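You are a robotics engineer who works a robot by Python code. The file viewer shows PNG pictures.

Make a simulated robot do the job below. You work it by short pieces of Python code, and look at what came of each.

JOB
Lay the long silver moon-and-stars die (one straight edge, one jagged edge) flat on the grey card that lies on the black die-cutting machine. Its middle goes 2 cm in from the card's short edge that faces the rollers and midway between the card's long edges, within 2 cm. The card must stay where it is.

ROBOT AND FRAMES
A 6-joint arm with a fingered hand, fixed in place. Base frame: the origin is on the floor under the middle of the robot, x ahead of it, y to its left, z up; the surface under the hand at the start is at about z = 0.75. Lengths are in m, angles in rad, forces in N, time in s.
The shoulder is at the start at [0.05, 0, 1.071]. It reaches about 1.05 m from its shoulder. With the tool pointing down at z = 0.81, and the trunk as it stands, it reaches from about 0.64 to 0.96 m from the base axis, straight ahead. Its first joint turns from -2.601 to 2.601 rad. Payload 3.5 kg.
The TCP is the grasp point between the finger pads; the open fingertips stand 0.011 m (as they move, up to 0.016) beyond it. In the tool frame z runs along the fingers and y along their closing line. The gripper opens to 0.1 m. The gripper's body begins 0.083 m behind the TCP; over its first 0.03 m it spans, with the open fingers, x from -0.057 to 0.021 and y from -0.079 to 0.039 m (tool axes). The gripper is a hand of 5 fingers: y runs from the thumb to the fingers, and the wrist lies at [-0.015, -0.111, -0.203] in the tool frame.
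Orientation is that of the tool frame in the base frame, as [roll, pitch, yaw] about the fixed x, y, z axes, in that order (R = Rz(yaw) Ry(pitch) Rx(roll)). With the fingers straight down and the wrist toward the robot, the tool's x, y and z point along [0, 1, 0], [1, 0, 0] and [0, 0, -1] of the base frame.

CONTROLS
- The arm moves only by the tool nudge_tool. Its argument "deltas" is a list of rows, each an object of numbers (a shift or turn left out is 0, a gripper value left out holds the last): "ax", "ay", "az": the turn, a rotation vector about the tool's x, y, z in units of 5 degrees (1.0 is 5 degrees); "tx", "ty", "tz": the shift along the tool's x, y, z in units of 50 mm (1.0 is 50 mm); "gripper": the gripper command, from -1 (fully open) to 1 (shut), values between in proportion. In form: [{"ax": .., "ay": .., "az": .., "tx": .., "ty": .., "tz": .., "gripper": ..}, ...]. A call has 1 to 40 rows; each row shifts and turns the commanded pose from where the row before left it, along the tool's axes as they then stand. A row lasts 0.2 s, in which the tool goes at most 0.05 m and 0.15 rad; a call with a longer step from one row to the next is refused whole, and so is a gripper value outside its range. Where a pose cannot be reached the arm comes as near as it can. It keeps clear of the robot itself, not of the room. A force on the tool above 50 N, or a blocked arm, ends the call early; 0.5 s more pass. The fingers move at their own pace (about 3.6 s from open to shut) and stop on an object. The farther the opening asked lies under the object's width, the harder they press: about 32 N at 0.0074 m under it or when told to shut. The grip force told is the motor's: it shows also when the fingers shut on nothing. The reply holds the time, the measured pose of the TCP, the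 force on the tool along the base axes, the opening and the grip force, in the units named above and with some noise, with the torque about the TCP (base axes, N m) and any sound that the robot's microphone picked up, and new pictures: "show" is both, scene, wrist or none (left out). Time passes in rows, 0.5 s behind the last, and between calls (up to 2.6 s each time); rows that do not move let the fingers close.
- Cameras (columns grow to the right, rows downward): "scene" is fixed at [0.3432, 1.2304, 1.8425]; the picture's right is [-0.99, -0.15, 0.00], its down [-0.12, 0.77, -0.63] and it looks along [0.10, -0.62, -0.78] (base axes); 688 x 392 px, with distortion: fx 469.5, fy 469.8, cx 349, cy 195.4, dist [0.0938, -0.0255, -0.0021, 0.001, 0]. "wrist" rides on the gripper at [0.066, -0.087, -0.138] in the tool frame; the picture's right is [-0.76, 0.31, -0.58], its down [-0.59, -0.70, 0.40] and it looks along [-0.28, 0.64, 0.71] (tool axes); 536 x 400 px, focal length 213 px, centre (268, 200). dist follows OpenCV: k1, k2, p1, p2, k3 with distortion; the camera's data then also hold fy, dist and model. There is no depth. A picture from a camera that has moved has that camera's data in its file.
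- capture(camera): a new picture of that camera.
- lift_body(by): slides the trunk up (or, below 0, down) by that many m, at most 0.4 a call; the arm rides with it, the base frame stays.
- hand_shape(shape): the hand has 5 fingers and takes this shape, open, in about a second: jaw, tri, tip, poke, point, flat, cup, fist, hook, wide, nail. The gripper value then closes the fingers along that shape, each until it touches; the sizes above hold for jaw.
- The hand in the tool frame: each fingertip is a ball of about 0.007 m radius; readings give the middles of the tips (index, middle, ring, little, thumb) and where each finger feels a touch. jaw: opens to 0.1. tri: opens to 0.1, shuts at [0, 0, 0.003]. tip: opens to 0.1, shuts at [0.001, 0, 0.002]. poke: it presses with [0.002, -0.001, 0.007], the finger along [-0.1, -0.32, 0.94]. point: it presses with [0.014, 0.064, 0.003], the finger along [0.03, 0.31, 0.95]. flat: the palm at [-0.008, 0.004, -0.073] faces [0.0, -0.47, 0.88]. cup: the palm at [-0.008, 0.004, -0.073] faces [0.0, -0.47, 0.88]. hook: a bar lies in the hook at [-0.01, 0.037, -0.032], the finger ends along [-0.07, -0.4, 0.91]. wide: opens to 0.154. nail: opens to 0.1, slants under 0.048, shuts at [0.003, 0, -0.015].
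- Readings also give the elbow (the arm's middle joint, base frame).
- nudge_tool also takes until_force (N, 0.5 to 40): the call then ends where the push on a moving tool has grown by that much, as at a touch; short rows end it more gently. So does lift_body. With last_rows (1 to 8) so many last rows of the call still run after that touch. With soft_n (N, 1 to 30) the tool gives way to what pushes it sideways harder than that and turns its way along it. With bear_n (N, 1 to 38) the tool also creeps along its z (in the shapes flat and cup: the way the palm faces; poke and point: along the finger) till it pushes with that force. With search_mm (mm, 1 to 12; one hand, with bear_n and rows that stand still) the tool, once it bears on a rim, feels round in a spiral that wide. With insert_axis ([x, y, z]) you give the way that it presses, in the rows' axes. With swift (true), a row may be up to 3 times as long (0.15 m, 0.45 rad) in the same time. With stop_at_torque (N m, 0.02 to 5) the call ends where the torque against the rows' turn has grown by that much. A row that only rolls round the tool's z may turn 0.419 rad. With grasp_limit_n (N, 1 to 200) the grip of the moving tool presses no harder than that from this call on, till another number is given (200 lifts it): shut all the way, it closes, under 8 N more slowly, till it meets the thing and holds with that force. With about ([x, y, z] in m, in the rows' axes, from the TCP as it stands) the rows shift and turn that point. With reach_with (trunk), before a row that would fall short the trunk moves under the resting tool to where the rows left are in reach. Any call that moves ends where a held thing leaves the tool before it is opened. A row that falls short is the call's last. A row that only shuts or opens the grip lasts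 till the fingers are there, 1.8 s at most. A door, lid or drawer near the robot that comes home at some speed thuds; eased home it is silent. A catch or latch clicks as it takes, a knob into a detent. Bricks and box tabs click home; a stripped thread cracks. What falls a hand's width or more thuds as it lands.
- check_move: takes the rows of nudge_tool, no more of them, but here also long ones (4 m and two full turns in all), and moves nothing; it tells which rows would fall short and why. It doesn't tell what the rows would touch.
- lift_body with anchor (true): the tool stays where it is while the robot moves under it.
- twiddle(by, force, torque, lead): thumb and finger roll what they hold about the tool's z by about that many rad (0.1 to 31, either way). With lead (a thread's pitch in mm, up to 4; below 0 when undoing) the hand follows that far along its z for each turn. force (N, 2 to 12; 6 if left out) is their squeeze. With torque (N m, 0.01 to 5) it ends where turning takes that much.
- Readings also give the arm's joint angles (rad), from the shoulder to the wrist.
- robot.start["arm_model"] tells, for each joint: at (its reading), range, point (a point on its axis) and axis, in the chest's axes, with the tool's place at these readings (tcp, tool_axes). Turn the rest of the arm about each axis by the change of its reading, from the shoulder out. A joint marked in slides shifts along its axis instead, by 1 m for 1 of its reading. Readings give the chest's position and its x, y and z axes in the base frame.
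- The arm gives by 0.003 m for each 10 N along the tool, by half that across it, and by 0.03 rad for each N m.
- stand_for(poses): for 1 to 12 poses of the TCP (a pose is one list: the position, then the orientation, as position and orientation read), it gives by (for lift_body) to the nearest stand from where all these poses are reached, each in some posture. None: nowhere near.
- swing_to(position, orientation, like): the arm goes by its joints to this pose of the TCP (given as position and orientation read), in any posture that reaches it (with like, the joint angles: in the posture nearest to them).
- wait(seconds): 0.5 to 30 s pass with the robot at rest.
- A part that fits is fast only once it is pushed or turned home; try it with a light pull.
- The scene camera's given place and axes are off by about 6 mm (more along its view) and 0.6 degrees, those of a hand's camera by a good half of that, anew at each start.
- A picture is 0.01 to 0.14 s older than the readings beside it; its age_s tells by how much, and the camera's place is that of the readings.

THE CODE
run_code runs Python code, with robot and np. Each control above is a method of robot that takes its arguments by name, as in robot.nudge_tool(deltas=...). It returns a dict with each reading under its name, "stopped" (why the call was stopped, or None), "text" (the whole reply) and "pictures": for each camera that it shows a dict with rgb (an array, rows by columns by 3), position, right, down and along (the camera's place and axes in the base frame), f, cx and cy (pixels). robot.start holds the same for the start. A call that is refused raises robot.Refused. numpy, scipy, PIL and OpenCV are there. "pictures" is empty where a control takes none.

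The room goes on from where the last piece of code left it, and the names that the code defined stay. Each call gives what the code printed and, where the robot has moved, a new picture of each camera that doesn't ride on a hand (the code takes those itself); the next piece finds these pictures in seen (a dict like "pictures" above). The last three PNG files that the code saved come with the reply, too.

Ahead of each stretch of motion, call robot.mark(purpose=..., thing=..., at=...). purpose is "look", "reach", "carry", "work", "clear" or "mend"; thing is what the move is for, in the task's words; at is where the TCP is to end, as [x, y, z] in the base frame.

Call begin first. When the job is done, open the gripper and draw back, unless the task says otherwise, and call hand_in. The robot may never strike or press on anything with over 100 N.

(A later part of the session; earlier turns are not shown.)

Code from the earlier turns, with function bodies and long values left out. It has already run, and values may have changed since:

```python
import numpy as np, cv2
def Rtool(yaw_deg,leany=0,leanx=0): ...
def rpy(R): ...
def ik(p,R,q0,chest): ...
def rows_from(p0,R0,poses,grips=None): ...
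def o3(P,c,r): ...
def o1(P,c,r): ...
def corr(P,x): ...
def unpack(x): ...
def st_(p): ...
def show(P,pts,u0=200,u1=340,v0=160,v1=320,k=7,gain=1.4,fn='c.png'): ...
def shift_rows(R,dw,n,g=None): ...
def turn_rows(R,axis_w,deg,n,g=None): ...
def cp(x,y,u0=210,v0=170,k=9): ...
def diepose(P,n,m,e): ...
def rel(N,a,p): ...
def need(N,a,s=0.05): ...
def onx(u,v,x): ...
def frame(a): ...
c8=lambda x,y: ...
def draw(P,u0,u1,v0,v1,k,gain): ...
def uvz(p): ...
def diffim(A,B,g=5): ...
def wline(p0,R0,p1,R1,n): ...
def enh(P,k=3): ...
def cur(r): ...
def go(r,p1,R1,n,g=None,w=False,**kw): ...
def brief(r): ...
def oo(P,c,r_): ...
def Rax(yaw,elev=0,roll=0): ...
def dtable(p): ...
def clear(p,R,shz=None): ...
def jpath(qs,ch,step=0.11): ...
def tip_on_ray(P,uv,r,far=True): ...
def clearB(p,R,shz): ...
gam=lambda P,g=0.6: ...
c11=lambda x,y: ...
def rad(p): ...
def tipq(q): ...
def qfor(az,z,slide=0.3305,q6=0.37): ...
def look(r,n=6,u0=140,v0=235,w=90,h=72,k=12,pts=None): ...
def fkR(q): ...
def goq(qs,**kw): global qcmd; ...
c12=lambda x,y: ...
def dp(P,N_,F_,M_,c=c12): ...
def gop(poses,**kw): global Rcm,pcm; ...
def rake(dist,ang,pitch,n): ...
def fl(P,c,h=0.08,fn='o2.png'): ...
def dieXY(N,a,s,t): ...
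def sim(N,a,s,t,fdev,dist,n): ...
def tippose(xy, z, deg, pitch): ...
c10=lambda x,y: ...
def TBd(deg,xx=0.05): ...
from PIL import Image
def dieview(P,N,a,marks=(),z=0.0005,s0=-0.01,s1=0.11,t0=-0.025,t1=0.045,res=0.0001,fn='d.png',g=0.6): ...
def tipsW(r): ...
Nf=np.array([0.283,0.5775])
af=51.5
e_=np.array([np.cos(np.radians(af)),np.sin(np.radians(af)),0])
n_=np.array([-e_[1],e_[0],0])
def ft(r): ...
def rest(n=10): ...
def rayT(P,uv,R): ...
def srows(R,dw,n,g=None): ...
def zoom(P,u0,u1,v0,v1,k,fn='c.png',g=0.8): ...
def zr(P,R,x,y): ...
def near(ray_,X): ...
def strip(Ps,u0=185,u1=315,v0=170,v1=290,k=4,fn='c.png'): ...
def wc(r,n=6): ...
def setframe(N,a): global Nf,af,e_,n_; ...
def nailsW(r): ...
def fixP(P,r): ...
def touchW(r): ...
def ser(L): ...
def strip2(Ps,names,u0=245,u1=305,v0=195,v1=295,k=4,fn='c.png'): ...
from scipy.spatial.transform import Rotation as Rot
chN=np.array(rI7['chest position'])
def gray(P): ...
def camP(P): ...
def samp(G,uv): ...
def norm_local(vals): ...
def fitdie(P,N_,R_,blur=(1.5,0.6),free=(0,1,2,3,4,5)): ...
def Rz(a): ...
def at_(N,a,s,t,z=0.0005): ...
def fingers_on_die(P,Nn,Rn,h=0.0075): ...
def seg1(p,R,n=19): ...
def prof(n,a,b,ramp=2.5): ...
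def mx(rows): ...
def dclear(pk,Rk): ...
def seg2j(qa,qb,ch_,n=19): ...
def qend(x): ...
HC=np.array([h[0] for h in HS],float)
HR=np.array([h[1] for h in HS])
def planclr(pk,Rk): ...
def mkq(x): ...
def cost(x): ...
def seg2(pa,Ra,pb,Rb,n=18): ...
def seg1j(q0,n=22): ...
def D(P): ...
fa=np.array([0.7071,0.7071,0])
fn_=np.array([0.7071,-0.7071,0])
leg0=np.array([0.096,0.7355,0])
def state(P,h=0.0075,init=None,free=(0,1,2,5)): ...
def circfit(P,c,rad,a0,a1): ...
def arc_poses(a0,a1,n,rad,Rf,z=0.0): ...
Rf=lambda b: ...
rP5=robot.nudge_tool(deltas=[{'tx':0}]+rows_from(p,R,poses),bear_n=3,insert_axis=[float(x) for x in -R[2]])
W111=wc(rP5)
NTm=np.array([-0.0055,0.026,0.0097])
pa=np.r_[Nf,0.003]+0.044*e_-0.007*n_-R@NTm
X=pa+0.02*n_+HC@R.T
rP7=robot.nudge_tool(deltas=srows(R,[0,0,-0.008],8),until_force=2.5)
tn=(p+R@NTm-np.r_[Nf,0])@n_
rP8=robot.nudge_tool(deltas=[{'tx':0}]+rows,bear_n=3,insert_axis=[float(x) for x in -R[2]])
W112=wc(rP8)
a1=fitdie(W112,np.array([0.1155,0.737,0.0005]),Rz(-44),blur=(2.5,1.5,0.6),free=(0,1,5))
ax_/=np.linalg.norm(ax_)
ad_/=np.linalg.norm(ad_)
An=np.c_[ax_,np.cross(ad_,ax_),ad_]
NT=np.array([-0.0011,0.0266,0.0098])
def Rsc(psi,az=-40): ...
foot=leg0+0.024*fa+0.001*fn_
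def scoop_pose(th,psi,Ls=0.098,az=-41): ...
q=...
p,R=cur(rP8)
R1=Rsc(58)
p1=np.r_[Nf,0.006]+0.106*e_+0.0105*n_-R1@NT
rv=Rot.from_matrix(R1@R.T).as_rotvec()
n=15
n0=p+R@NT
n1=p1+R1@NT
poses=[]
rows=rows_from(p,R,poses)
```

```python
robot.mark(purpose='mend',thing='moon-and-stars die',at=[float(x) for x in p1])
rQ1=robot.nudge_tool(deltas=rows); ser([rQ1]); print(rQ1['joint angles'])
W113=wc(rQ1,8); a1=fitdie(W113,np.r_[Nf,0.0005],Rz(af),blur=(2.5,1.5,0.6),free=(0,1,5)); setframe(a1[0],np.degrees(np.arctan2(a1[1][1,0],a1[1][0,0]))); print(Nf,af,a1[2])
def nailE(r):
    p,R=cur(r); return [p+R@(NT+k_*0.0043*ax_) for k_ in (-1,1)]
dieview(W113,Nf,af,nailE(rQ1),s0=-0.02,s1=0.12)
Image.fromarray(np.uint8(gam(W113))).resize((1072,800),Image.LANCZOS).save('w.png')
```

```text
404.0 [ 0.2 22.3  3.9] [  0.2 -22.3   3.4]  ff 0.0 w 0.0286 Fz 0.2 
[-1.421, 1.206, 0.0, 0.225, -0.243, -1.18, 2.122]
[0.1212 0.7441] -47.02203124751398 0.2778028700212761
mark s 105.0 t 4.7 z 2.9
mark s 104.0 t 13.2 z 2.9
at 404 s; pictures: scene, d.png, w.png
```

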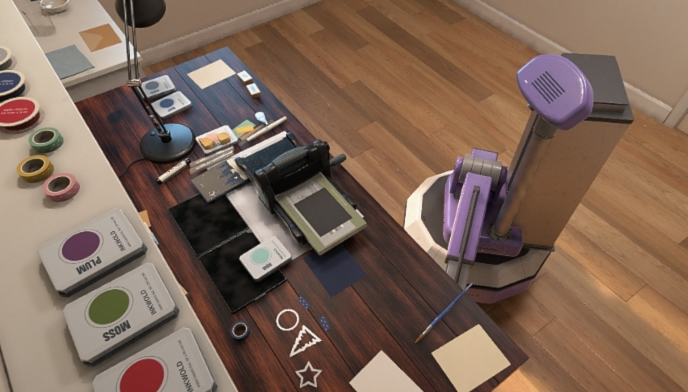

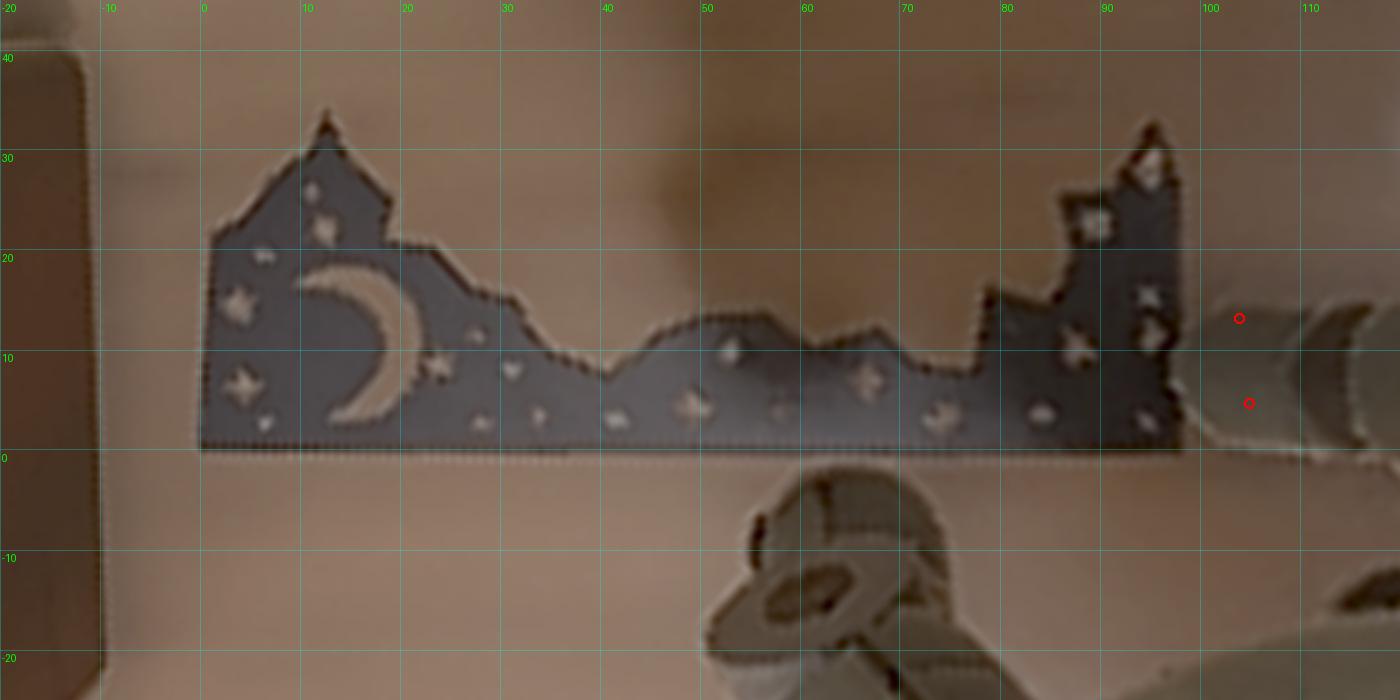

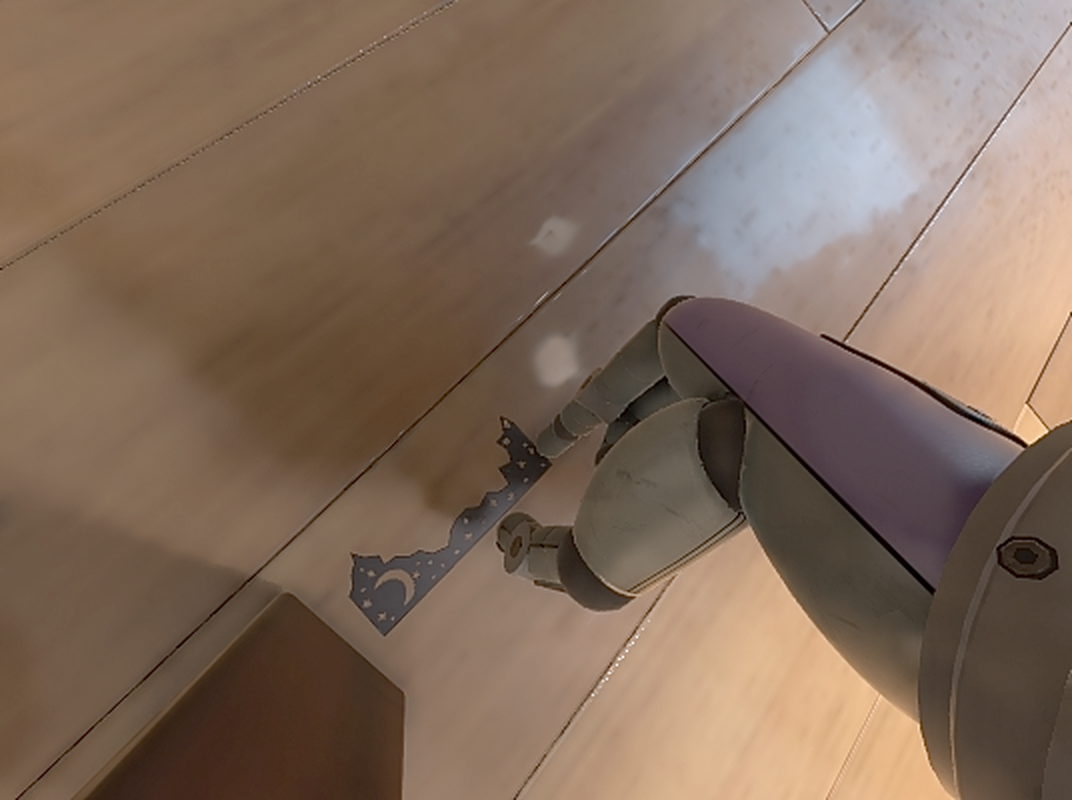

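```python
p,R=cur(rQ1)
rQ2=robot.nudge_tool(deltas=srows(R,0.0035*n_+[0,0,-0.001],2)+srows(R,[0,0,-0.007],8),until_force=2.5); ser([rQ2])
p,R=cur(rQ2); print(nailE(rQ2))
rQ3=robot.nudge_tool(deltas=[{'tx':0}]+srows(R,-0.006*e_,3)+srows(R,-0.008*e_+0.002*n_,4),bear_n=3,insert_axis=[float(x) for x in -R[2]])
LQ=rest(3); ser([rQ3]+LQ)
W114=wc(LQ[-1],8); dieview(W114,Nf,af,nailE(LQ[-1]),s0=-0.02,s1=0.12)
```

```text
405.8 [ 0.2 22.3  3.9] [  0.2 -22.3   3.4]  0:[2.1 4.8 7.9] ff 0.1 w 0.0278 Fz 0.1 stopped in row 7: the force on the tool changed by as much as was asked; the commanded pose now lies on the row's line, as far along as the tool got
[array([0.199 , 0.6717, 0.0017]), array([0.2045, 0.6783, 0.0017])]
F tool [ 0.1582 -0.5372 -1.443 ] T tool [-0.0182  0.0053  0.0023] sd T [0.0189 0.0047 0.017 ]
tips tool mm [[  0.8     20.5667   3.8   ]
 [  0.2    -22.3      3.4   ]]
tips world [[0.1921 0.6885 0.0102]
 [0.1586 0.7075 0.0291]] w 0.0306 ff 0.06666666666666667
touch 0 3 rel [2.7333 5.1    6.8   ] sd [0.7134 0.3682 0.2449]
408.0 [ 0.2 22.3  3.9] [  0.2 -22.3   3.4]  0:[2.1 4.9 7.5] ff 0.0 w 0.0278 Fz 3.2 
408.5 [ 1.  21.1  2.8] [  0.2 -22.3   3.4]  0:[3.5 4.1 7.5] ff 0.0 w 0.0358 Fz 2.3 
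409.0 [ 0.7 20.3  4.3] [  0.2 -22.3   3.4]  0:[2.6 5.8 6.3] ff 0.1 w 0.0282 Fz 0.9 
409.5 [ 0.7 20.3  4.3] [  0.2 -22.3   3.4]  0:[2.1 5.4 6.6] ff 0.1 w 0.0278 Fz 1.42 
mark s 92.4 t 9.4 z 2.1
mark s 91.4 t 17.9 z 2.0
at 410 s; pictures: scene, d.png
```

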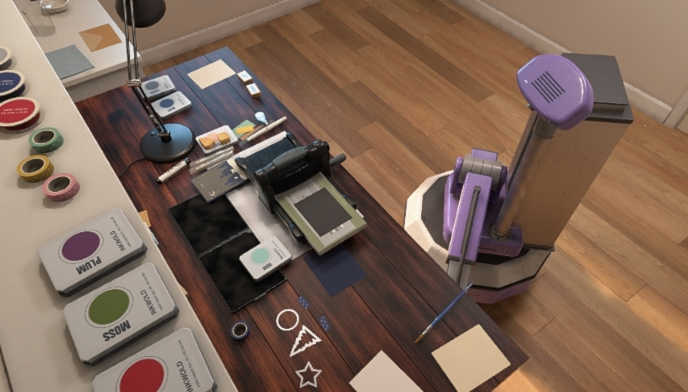

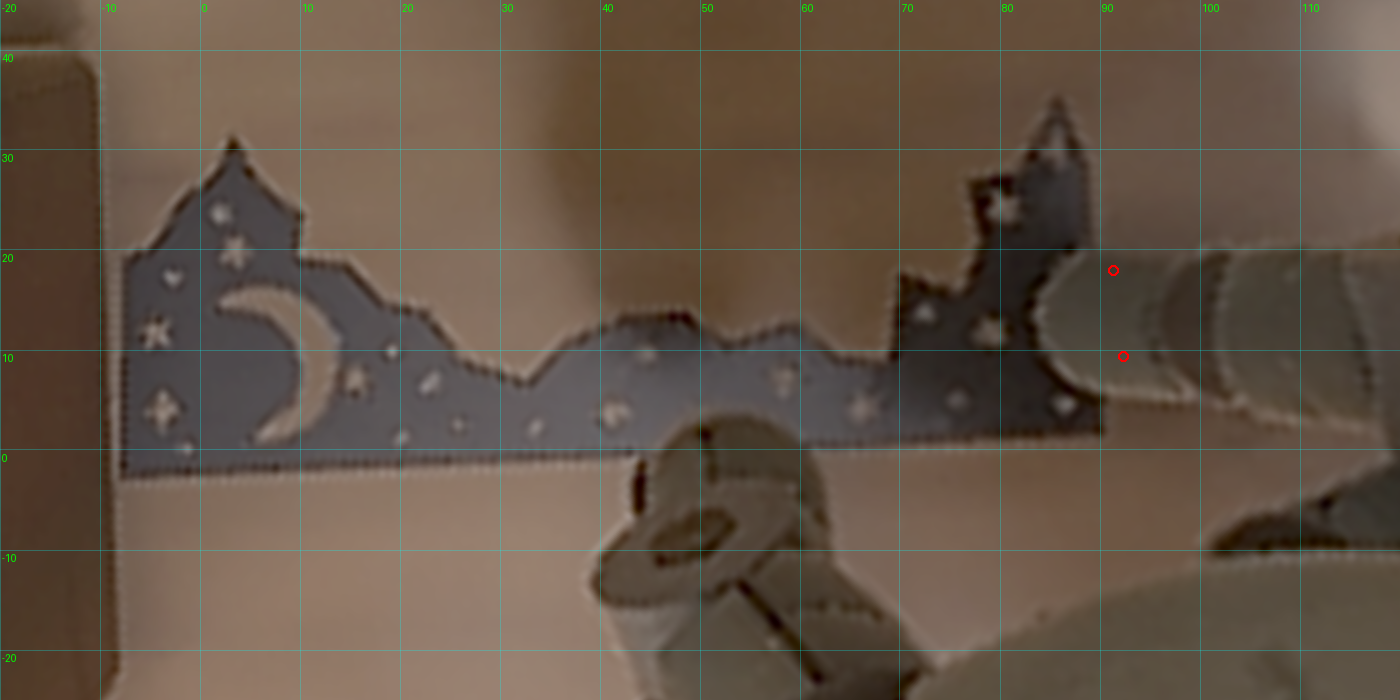

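```python
p,R=cur(LQ[-1])
setframe(np.r_[Nf,0]-0.009*e_-0.0028*n_,-43.5)
def fw(r):
    F=np.array(r.get('mean force',r['ft_force'])); print('F along %.1f side %.1f up %.1f'%(F@e_,F@n_,F[2]))
rows=srows(R,[0,0,-0.0006],1)+srows(R,-0.0026*e_+0.0015*n_,5)+[{'tx':0}]*3
rQ4=robot.nudge_tool(deltas=rows,until_force=7); ser([rQ4]); fw(rQ4)
LQ=rest(3); ser(LQ); [fw(r_) for r_ in LQ]
W115=wc(LQ[-1],8); dieview(W115,Nf,af,nailE(LQ[-1]),s0=-0.02,s1=0.12)
```

```text
411.4 [-0.2 23.2  3.2] [  0.2 -22.3   3.4]  0:[2.5 3.2 8.7] ff 0.1 w 0.0352 Fz 3.2 
F along 0.8 side -1.8 up 3.2
F tool [-0.6425  0.9184 -2.7663] T tool [-0.098  -0.0079  0.0198] sd T [0.0262 0.0141 0.0125]
tips tool mm [[  0.6     22.4      3.7333]
 [  0.2    -22.3      3.4   ]]
tips world [[0.1942 0.6897 0.0078]
 [0.1594 0.7099 0.0275]] w 0.033933333333333336 ff 0.06666666666666667
touch 0 3 rel [2.5333 3.9333 7.7   ] sd [0.4028 0.8654 0.2055]
412.0 [-0.2 23.2  3.2] [  0.2 -22.3   3.4]  0:[3.9 3.3 8.2] ff 0.1 w 0.0355 Fz 2.4 
412.5 [ 1. 22.  4.] [  0.2 -22.3   3.4]  0:[1.9 5.3 7.2] ff 0.0 w 0.0335 Fz 2.28 
413.0 [ 1. 22.  4.] [  0.2 -22.3   3.4]  0:[1.8 3.2 7.7] ff 0.1 w 0.0328 Fz 1.29 
F along 1.3 side -1.5 up 2.4
F along 1.7 side -0.7 up 2.3
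F along 3.5 side 0.5 up 1.3
mark s 102.4 t 8.2 z 0.3
mark s 101.9 t 16.8 z 0.3
at 413 s; pictures: scene, d.png
```

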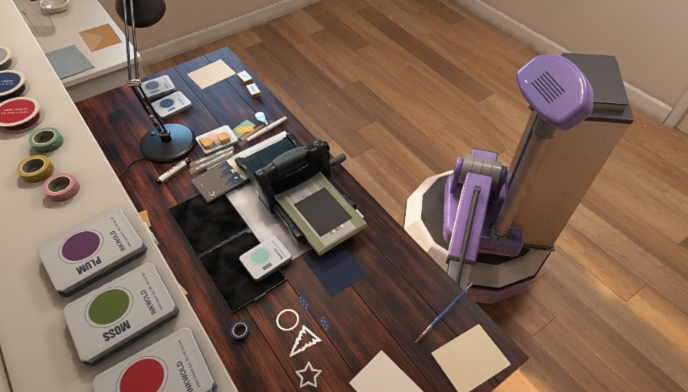

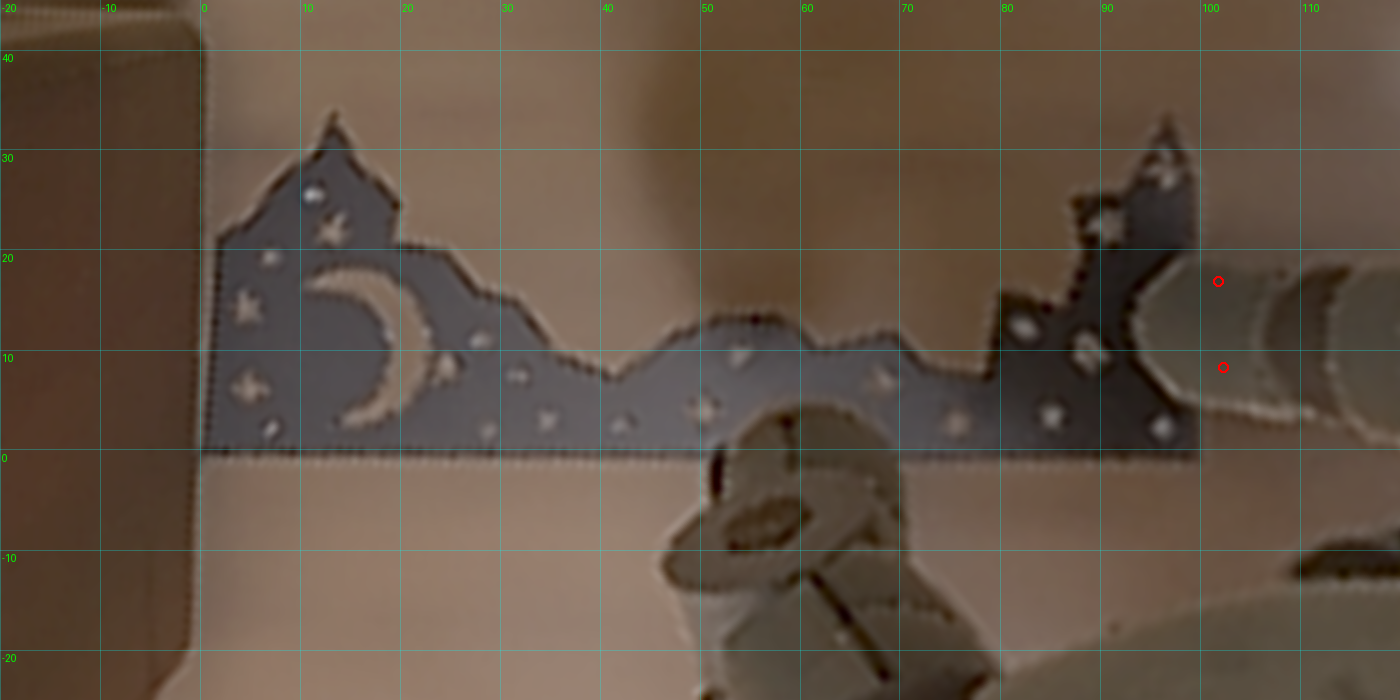

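```python
p,R=cur(LQ[-1]); nl=p+R@NT; footM=nl-0.099*e_; print(nl,footM)
lat=R@ax_; lat[2]=0; lat/=np.linalg.norm(lat)
psi0=np.degrees(np.arcsin(-(R@ad_)[2])); print(psi0,lat)
Rs0=R.copy()
def sc_pose(th,psi,Ls=0.099,daz=0,dyaw=0):
    Rk=Rz(dyaw)@Rot.from_rotvec(lat*np.radians(psi0-psi)).as_matrix()@Rs0
    return footM+Ls*(np.cos(np.radians(th))*(Rz(daz)@e_)+[0,0,np.sin(np.radians(th))])-Rk@NT,Rk
poses=[sc_pose(30*b**1.3,psi0+(10-psi0)*b,daz=1.0*b) for b in prof(22,0,22,3)]
print([round(np.degrees(np.arcsin(-(b@ad_)[2]))) for a,b in poses],min(np.min((a+HC[2:]@b.T)[:,2]-HR[2:]) for a,b in poses))
rows=[{'tx':0}]*3+rows_from(p,R,poses)+[{'tx':0}]*2
c=robot.check_move(deltas=rows); print(c['text']); assert 'every row is in reach' in c['text']
def strut_axis(rel):
    a=np.radians(psi0-rel); return [float(x) for x in Rs0.T@(-np.cos(a)*e_+[0,0,-np.sin(a)])]
print(strut_axis(25))
robot.mark(purpose='mend',thing='moon-and-stars die',at=[float(x) for x in poses[-1][0]])
rR1=robot.nudge_tool(deltas=rows,bear_n=4,insert_axis=strut_axis(25)); ser([rR1]); fw(rR1); print(rR1['text'])
pk,Rk=cur(rR1); d_=pk+Rk@NT-footM; print('strut length',np.linalg.norm(d_),'theta',np.degrees(np.arcsin(d_[2]/np.linalg.norm(d_))))
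W116=wc(rR1,6); strip([W115,W116],u0=130,u1=320,v0=150,v1=340,k=4)
```

```text
[0.1957 0.6876 0.0003] [0.1239 0.7557 0.0003]
58.24760877744465 [0.6461 0.7633 0.    ]
[58, 57, 54, 52, 49, 47, 44, 42, 39, 37, 34, 32, 29, 27, 24, 21, 19, 16, 14, 12, 10, 10] 0.02029095984646896
every row is in reach
fingertips at the last pose, as now bent (base frame): [[0.189, 0.696, 0.056], [0.198, 0.667, 0.096], [0.194, 0.65, 0.1], [0.191, 0.638, 0.1], [0.176, 0.697, 0.099]]
[0.0638887757288749, -0.49792738362652755, 0.8648621537393727]
418.5 [ 1. 22.  4.] [  0.2 -22.3   3.4]  0:[-0.4  3.7  6.6] ff 0.0 w 0.0313 Fz 1.98 
F along 3.1 side 0.4 up 2.0
t: 418.5
position: [0.1831, 0.6941, 0.0765]
orientation: [-1.836, -0.166, 0.839]
ft_force: [2.1, -2.8, 2.8]
mean force: [2.53, -1.9, 1.98]
wrist_torque: [-0.04, -0.06, -0.03]
gripper_width: 0.0313
finger_force: 0.0
shape: tip
fingertips: [[0.001, 0.022, 0.004], [-0.0091, -0.0125, -0.0317], [-0.0238, -0.0162, -0.0411], [-0.0343, -0.016, -0.0472], [0.0002, -0.0223, 0.0034]]
touch: [[0.0006, 0.0257, 0.0106], -, -, -, -]
joint angles: [-1.175, 1.145, 0.0, 0.178, 0.752, -0.904, 1.442]
elbow: [0.246, 0.4691, 0.2744]
joints allow a turn about the tool's z of: [1.745, -0.349]
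trunk travel left (down, up): [0.0, 0.71]
chest position: [-0.0011, 0.001, 0.5032]
chest axes: [[1.0, 0.0, 0.0001], [0.0, 1.0, -0.0019], [-0.0001, 0.0019, 1.0]]
strut length 0.09578593653712267 theta 30.19039535763096
at 419 s; pictures: scene, c.png
```

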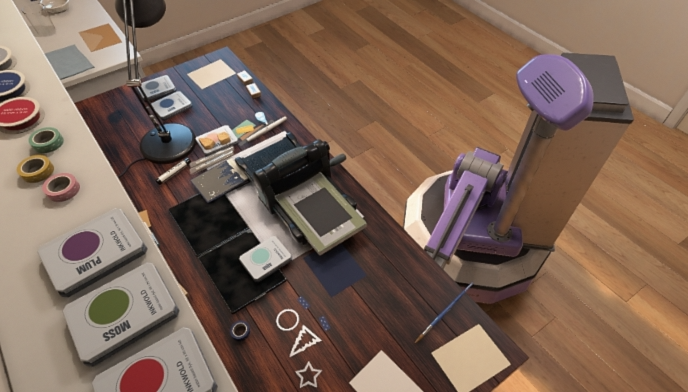

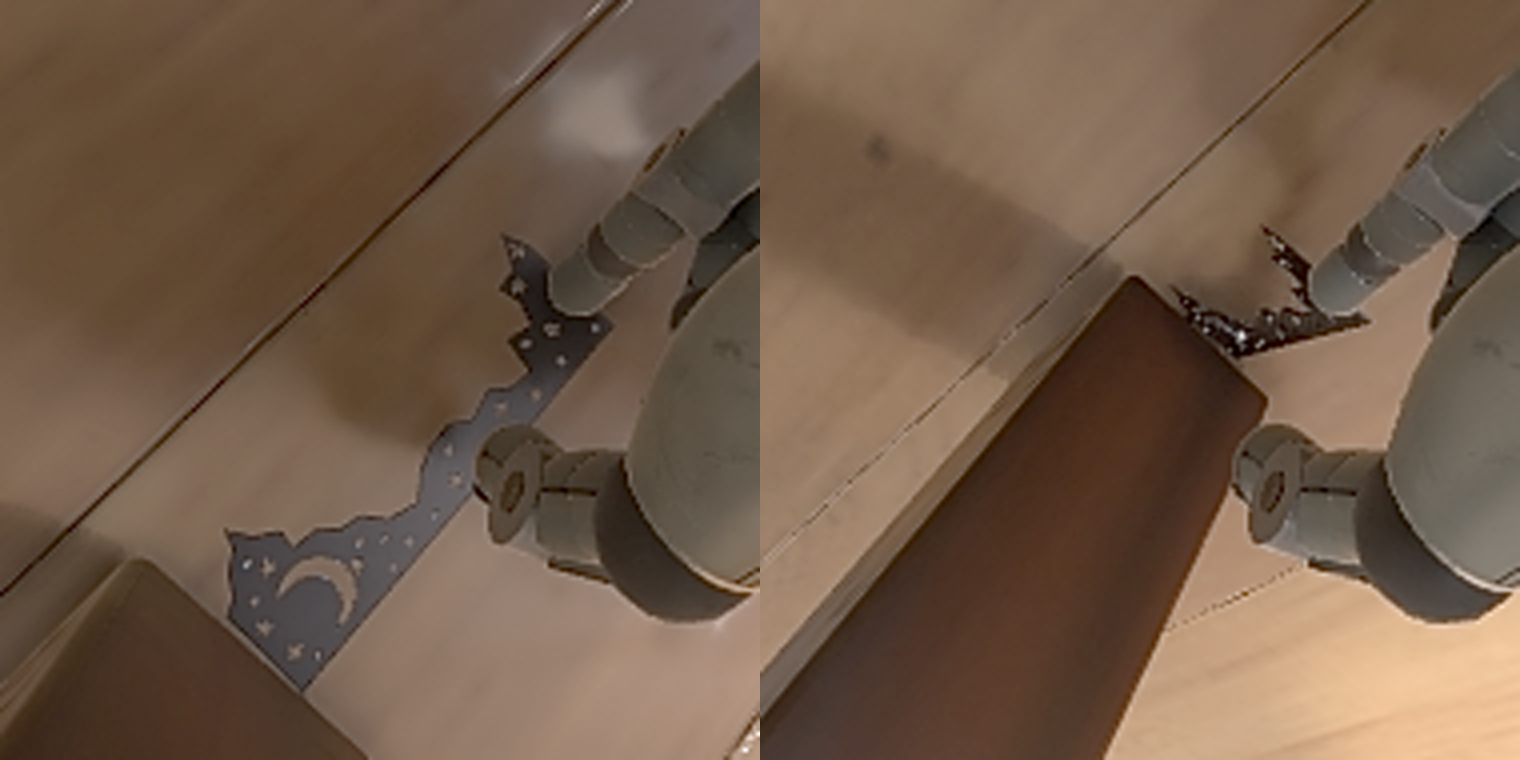

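```python
def sc_state(r):
    pk,Rk=cur(r); d_=pk+Rk@NT-footM; L=np.linalg.norm(d_); th=np.degrees(np.arcsin(d_[2]/L)); ps=np.degrees(np.arcsin(-(Rk@ad_)[2]))
    print('strut %.1f theta %.1f psi %.1f side %.1f'%(L*1000,th,ps,d_@n_*1000)); return L,th,ps
def sc_rows(r,th1,ps1,n,L1=None,dyaw=0):
    L,th,ps=sc_state(r); L1=L if L1 is None else L1
    a0=sc_pose(th,ps,L,1.0)
    return rows_from(*a0,[sc_pose(th+(th1-th)*b,ps+(ps1-ps)*b,L+(L1-L)*b,1.0,dyaw*b) for b in prof(n,0,n,2)])
rows=sc_rows(rR1,45,2,8)+[{'tx':0}]*2
assert 'every row is in reach' in robot.check_move(deltas=rows)['text']
rR2=robot.nudge_tool(deltas=rows,bear_n=4,insert_axis=strut_axis(-32)); ser([rR2]); fw(rR2); sc_state(rR2)
W117=wc(rR2,6); strip([W116,W117],u0=190,u1=320,v0=170,v1=300,k=6)
```

```text
strut 95.8 theta 30.2 psi 9.8 side -0.4
420.8 [ 1. 22.  4.] [  0.2 -22.3   3.4]  ff 0.0 w 0.0348 Fz -0.3 
F along -0.0 side 0.3 up -0.3
strut 92.5 theta 46.0 psi 1.8 side -0.0
at 421 s; pictures: scene, c.png
```

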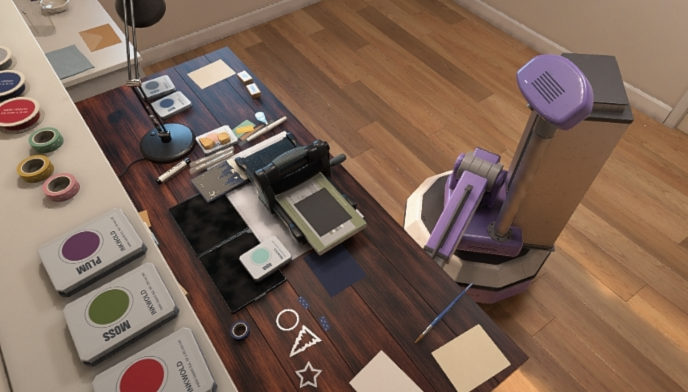

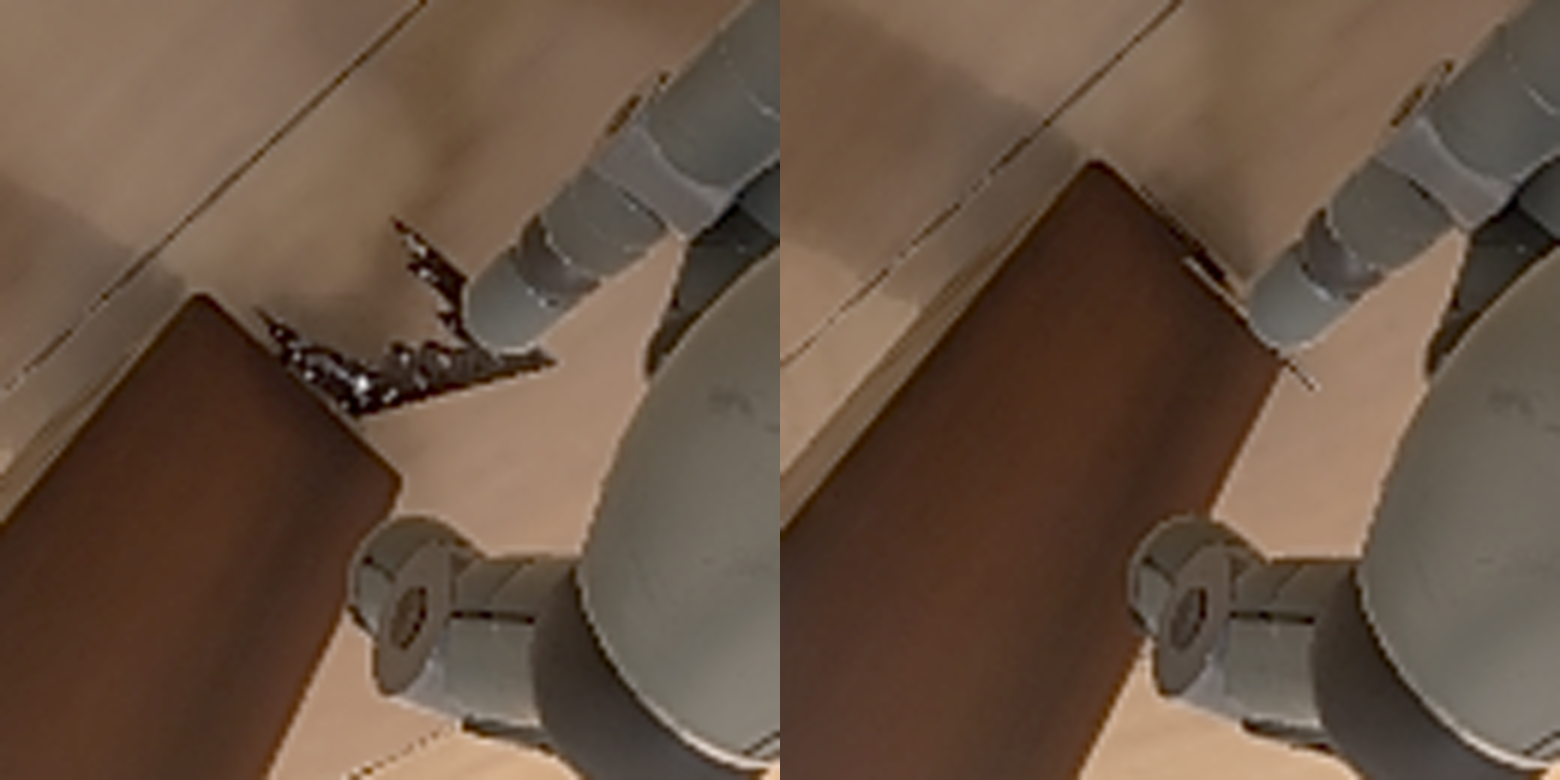

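```python
p,R=cur(rR2); BC=np.array([0.0004,0.022,0.0035]); b0_=p+R@BC
footT=footM-0.0015*e_
d_=b0_-footT; print('ball from foot',np.linalg.norm(d_),np.degrees(np.arcsin(d_[2]/np.linalg.norm(d_))),d_@n_)
eS=Rz(1.0)@e_; thF=44
RF=Rtool(af+1.0,0,90-thF); PP=np.array([0.001,0,0.002])
pF=footT+0.088*(np.cos(np.radians(thF))*eS+[0,0,np.sin(np.radians(thF))])-0.001*n_-RF@PP
b1_=pF+RF@BC; d1=b1_-footT; print(np.linalg.norm(d1),np.degrees(np.arcsin(d1[2]/np.linalg.norm(d1))))
rv=Rot.from_matrix(RF@R.T).as_rotvec(); n=13; poses=[]
for a,b in zip(prof(n,0,6,2),prof(n,3,n,2)):
    Rk=Rot.from_rotvec(rv*b).as_matrix()@R; dd=d_/np.linalg.norm(d_)*(1-b)+d1/np.linalg.norm(d1)*b; dd/=np.linalg.norm(dd)
    poses.append((footT+dd*(np.linalg.norm(d_)*(1-a)+np.linalg.norm(d1)*a)-Rk@BC,Rk))
rows=rows_from(p,R,poses); print(mx(rows),min(clear(a,b,chN[2]) for a,b in poses))
assert 'every row is in reach' in robot.check_move(deltas=rows)['text']
robot.mark(purpose='reach',thing='moon-and-stars die',at=[float(x) for x in pF])
rR3=robot.nudge_tool(deltas=rows,until_force=4); ser([rR3]); fw(rR3)
W118=wc(rR3,6); strip([W117,W118],u0=170,u1=320,v0=170,v1=320,k=5)
```

```text
ball from foot 0.10142120310627764 45.20339710559204 0.0006537982516450931
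0.08925303639965107 29.730514054158846
(np.float64(0.06998620671962225), np.float64(0.08274449426107465)) 0.039562197525490714
424.1 [ 1. 22.  4.] [  0.2 -22.3   3.4]  ff 0.0 w 0.0348 Fz 0.0 
F along -0.4 side 0.3 up 0.0
at 424 s; pictures: scene, c.png
```

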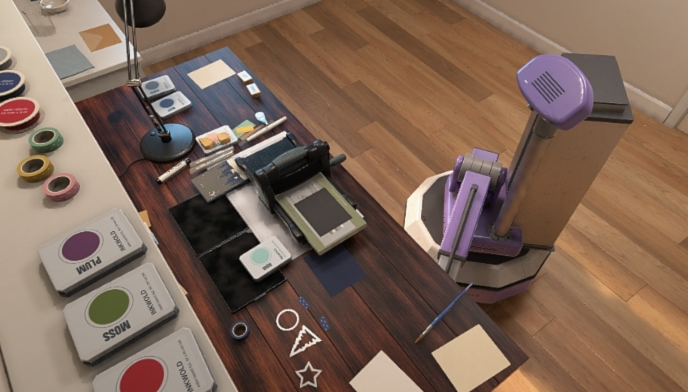

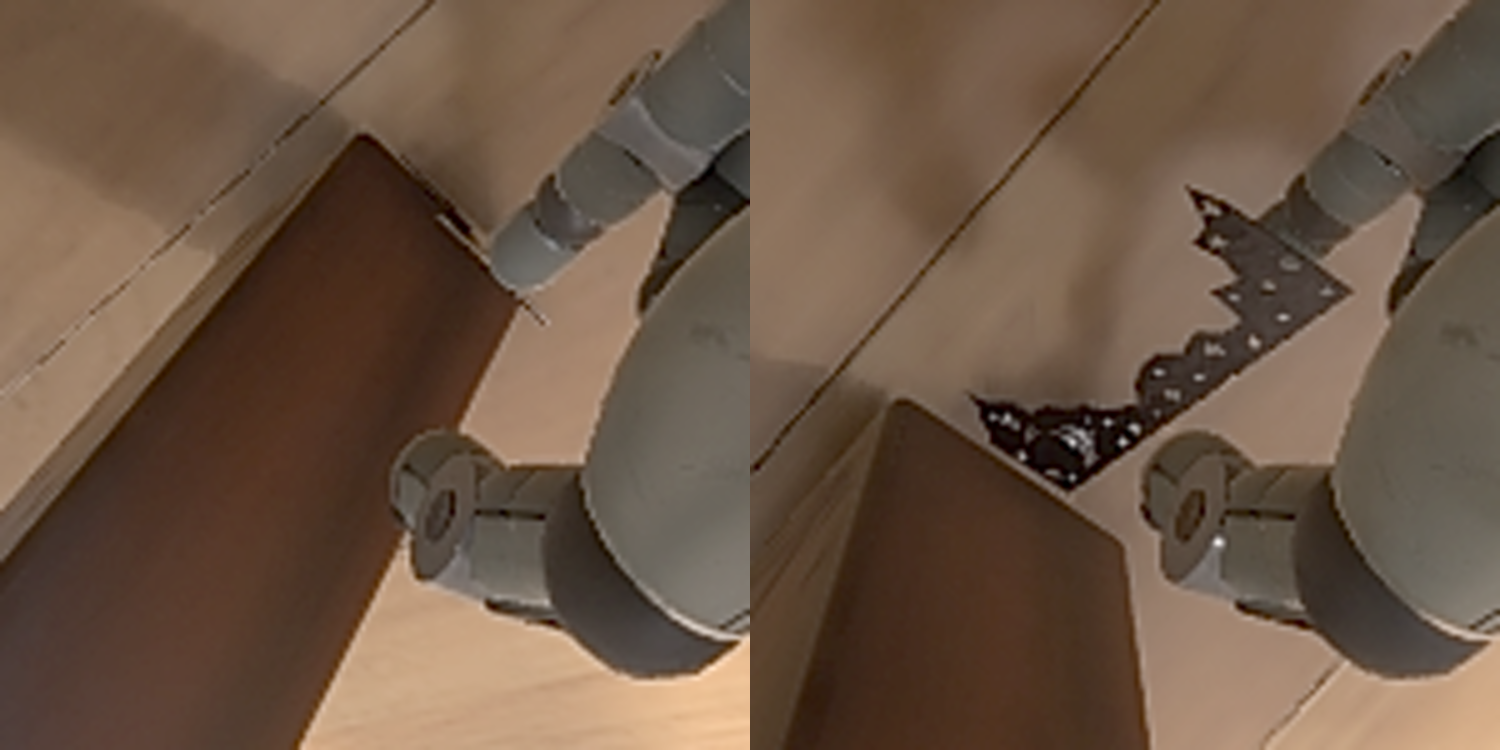

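```python
print(rR3['text'])
c=robot.capture(camera='wrist')
print(c.keys())
from PIL import Image
im=c['pictures']['wrist']['rgb']
Image.fromarray(im).resize((1072,800),Image.LANCZOS).save('w.png')
```

```text
t: 424.1
position: [0.1697, 0.7113, 0.06]
orientation: [-2.341, -0.001, 0.83]
ft_force: [-0.1, 0.5, 0.0]
wrist_torque: [-0.02, -0.01, 0.0]
gripper_width: 0.0348
finger_force: 0.0
shape: tip
fingertips: [[0.001, 0.022, 0.004], [-0.0091, -0.0125, -0.0317], [-0.0238, -0.0162, -0.0411], [-0.0343, -0.016, -0.0472], [0.0002, -0.0223, 0.0034]]
joint angles: [-1.33, 1.255, 0.0, 0.229, 0.147, -1.182, 2.019]
elbow: [0.1881, 0.5626, 0.3124]
joints allow a turn about the tool's z of: [1.396, -1.222]
trunk travel left (down, up): [0.0, 0.71]
chest position: [-0.0012, 0.0011, 0.5032]
chest axes: [[1.0, 0.0, 0.0002], [0.0, 1.0, -0.0022], [-0.0002, 0.0022, 1.0]]
dict_keys(['stopped', 'text', 'taken', 'pictures'])
at 424 s; pictures: w.png
```

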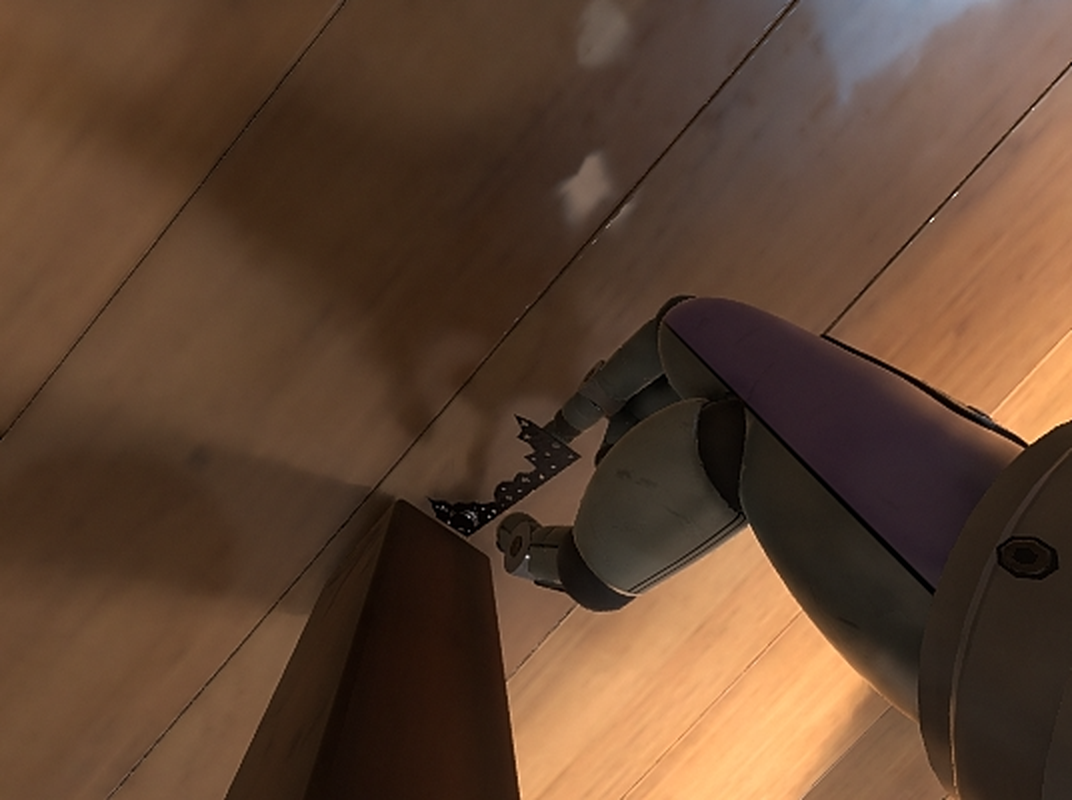

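```python
robot.mark(purpose='mend',thing='long silver moon-and-stars die',at=[float(x) for x in pF])
rS1=robot.nudge_tool(deltas=[{'gripper':1.0},{'gripper':1.0},{'gripper':1.0}],grasp_limit_n=14)
print(rS1['text'])
W119=wc(rS1,6)
im=W119['rgb']
Image.fromarray(np.clip(255*(im/255.)**0.6,0,255).astype(np.uint8)[150:330,170:390]).resize((1100,900),Image.LANCZOS).save('w.png')
```

```text
t: 430.1
position: [0.1696, 0.7112, 0.0602]
orientation: [-2.341, -0.001, 0.83]
ft_force: [-0.9, -0.2, -0.1]
mean force: [0.06, -0.04, 0.0]
wrist_torque: [0.0, -0.01, -0.01]
gripper_width: 0.0037
finger_force: 0.0
shape: tip
fingertips: [[0.0009, 0.0131, 0.0032], [-0.0085, -0.011, -0.0321], [-0.0238, -0.0162, -0.0411], [-0.0343, -0.016, -0.0472], [0.0, -0.0078, 0.004]]
joint angles: [-1.33, 1.255, 0.0, 0.229, 0.147, -1.182, 2.019]
elbow: [0.1884, 0.563, 0.3172]
joints allow a turn about the tool's z of: [1.396, -1.222]
trunk travel left (down, up): [0.0, 0.71]
chest position: [-0.0012, 0.0011, 0.5032]
chest axes: [[1.0, 0.0, 0.0002], [0.0, 1.0, -0.0022], [-0.0002, 0.0022, 1.0]]
at 431 s; pictures: scene, w.png
```

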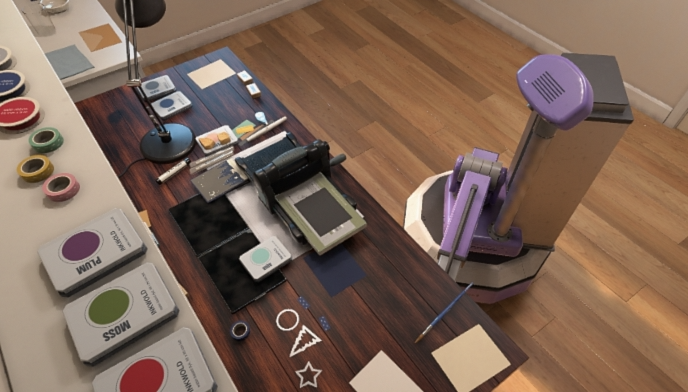

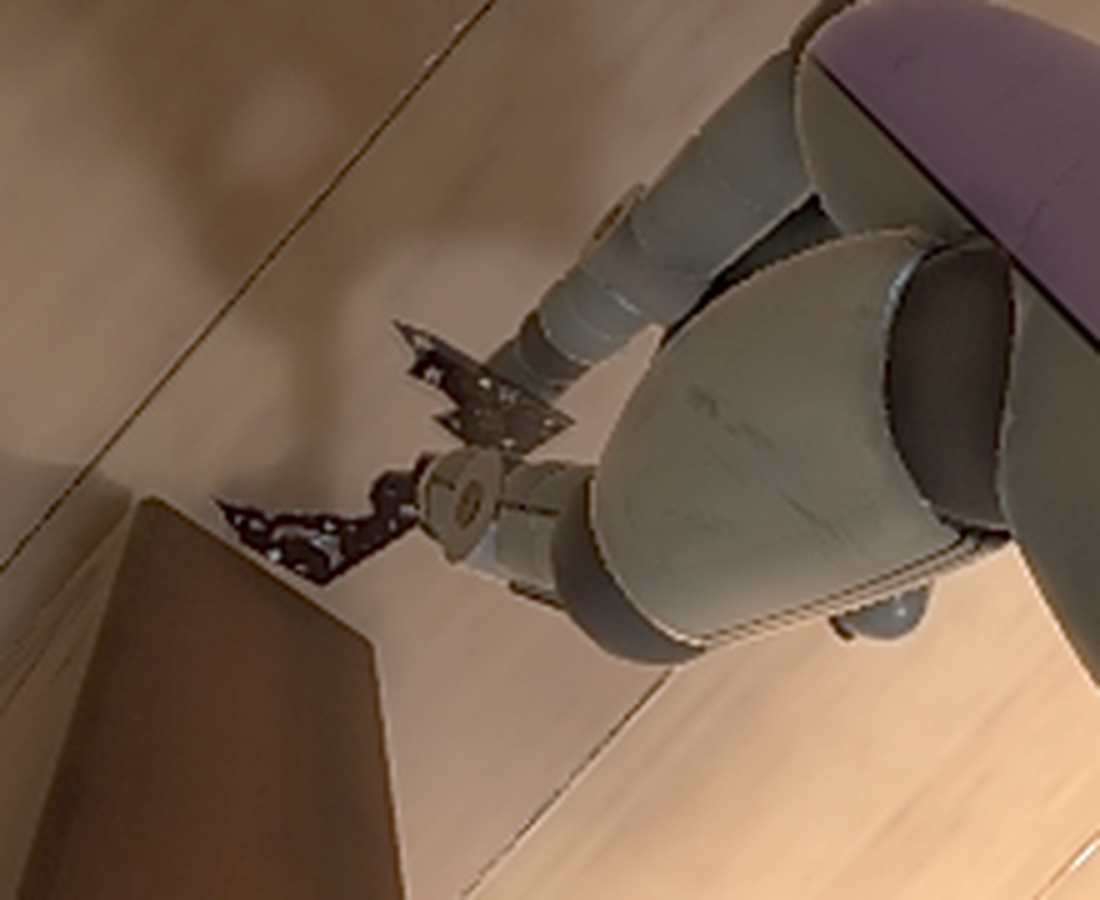

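```python
rS2=robot.wait(seconds=1.0)
print(rS2['text'])
W120=wc(rS2,6)
im=W120['rgb']
Image.fromarray(np.clip(255*(im/255.)**0.6,0,255).astype(np.uint8)[150:330,170:390]).resize((1100,900),Image.LANCZOS).save('w.png')
```

```text
t: 431.6
position: [0.1696, 0.7112, 0.0602]
orientation: [-2.341, -0.001, 0.83]
ft_force: [-0.3, -0.1, 0.2]
mean force: [-0.1, -0.18, -0.02]
wrist_torque: [0.0, -0.01, -0.01]
gripper_width: 0.011
finger_force: 0.1
shape: tip
fingertips: [[0.0021, 0.0109, 0.0017], [-0.0085, -0.011, -0.0321], [-0.0238, -0.0162, -0.0411], [-0.0343, -0.016, -0.0472], [0.0, -0.0078, 0.004]]
joint angles: [-1.33, 1.255, 0.0, 0.229, 0.147, -1.182, 2.019]
elbow: [0.1876, 0.5622, 0.3181]
trunk travel left (down, up): [0.0, 0.71]
chest position: [-0.0012, 0.0011, 0.5032]
chest axes: [[1.0, 0.0, 0.0002], [0.0, 1.0, -0.0022], [-0.0002, 0.0022, 1.0]]
at 432 s; pictures: scene, w.png
```

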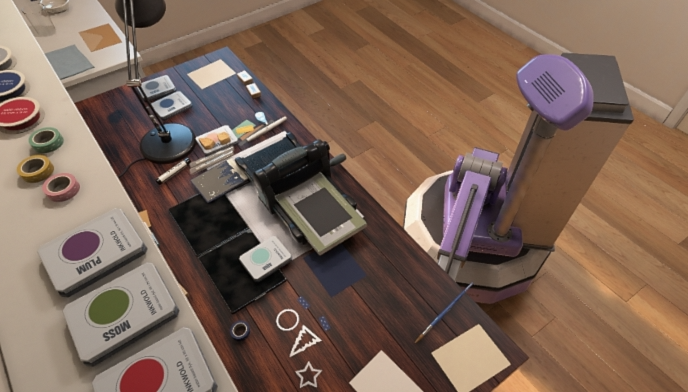

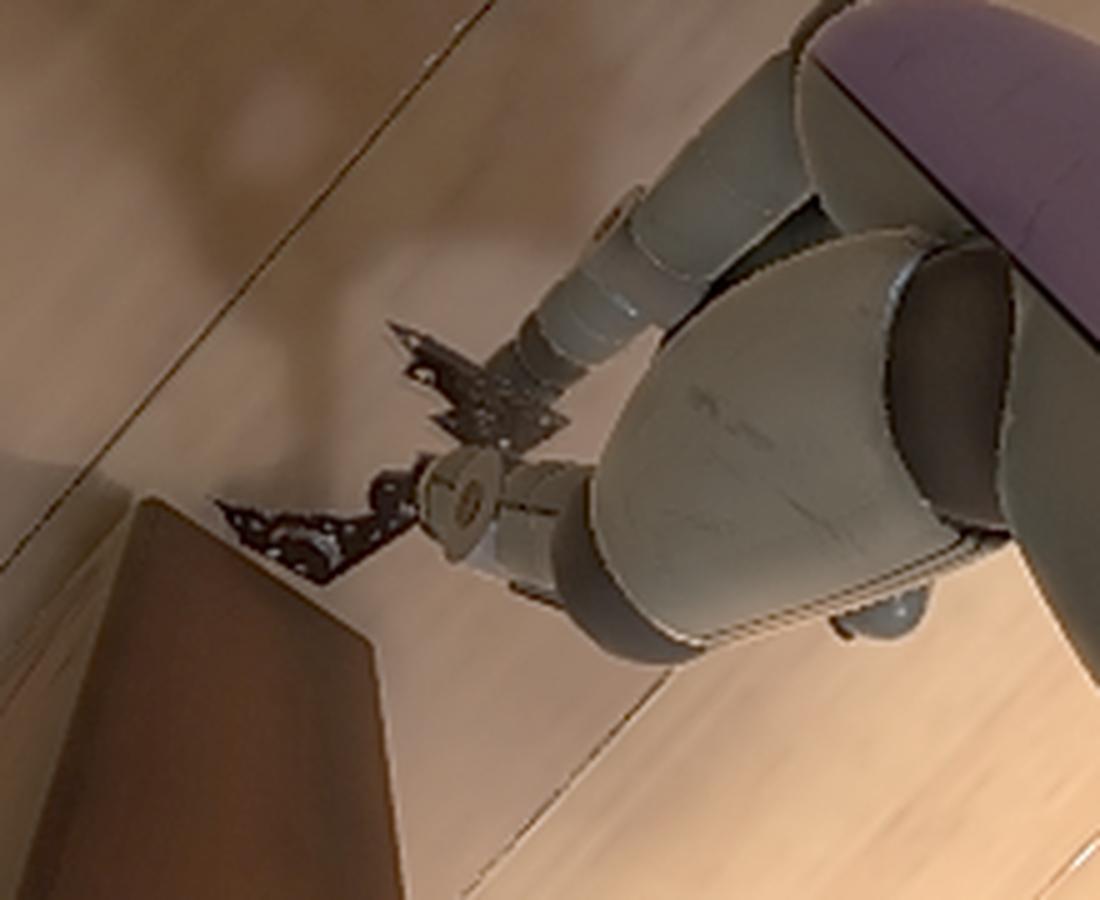

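```python
for i in range(4):
    rS2=robot.wait(seconds=1.0)
    print(rS2['t'],rS2['gripper_width'],rS2['finger_force'],np.array(rS2['fingertips'])[[0,4]].tolist(),rS2.get('touch'))
    if rS2['finger_force']>8: break
W120=wc(rS2,6)
im=W120['rgb']
Image.fromarray(np.clip(255*(im/255.)**0.6,0,255).astype(np.uint8)[150:330,170:390]).resize((1100,900),Image.LANCZOS).save('w.png')
```

```text
432.9 0.0 14.1 [[0.0038, 0.0048, 0.001], [0.001, -0.0057, 0.0028]] [[0.0022, 0.0006, 0.0011], None, None, None, [0.0017, 0.0004, 0.0029]]
at 433 s; pictures: scene, w.png
```

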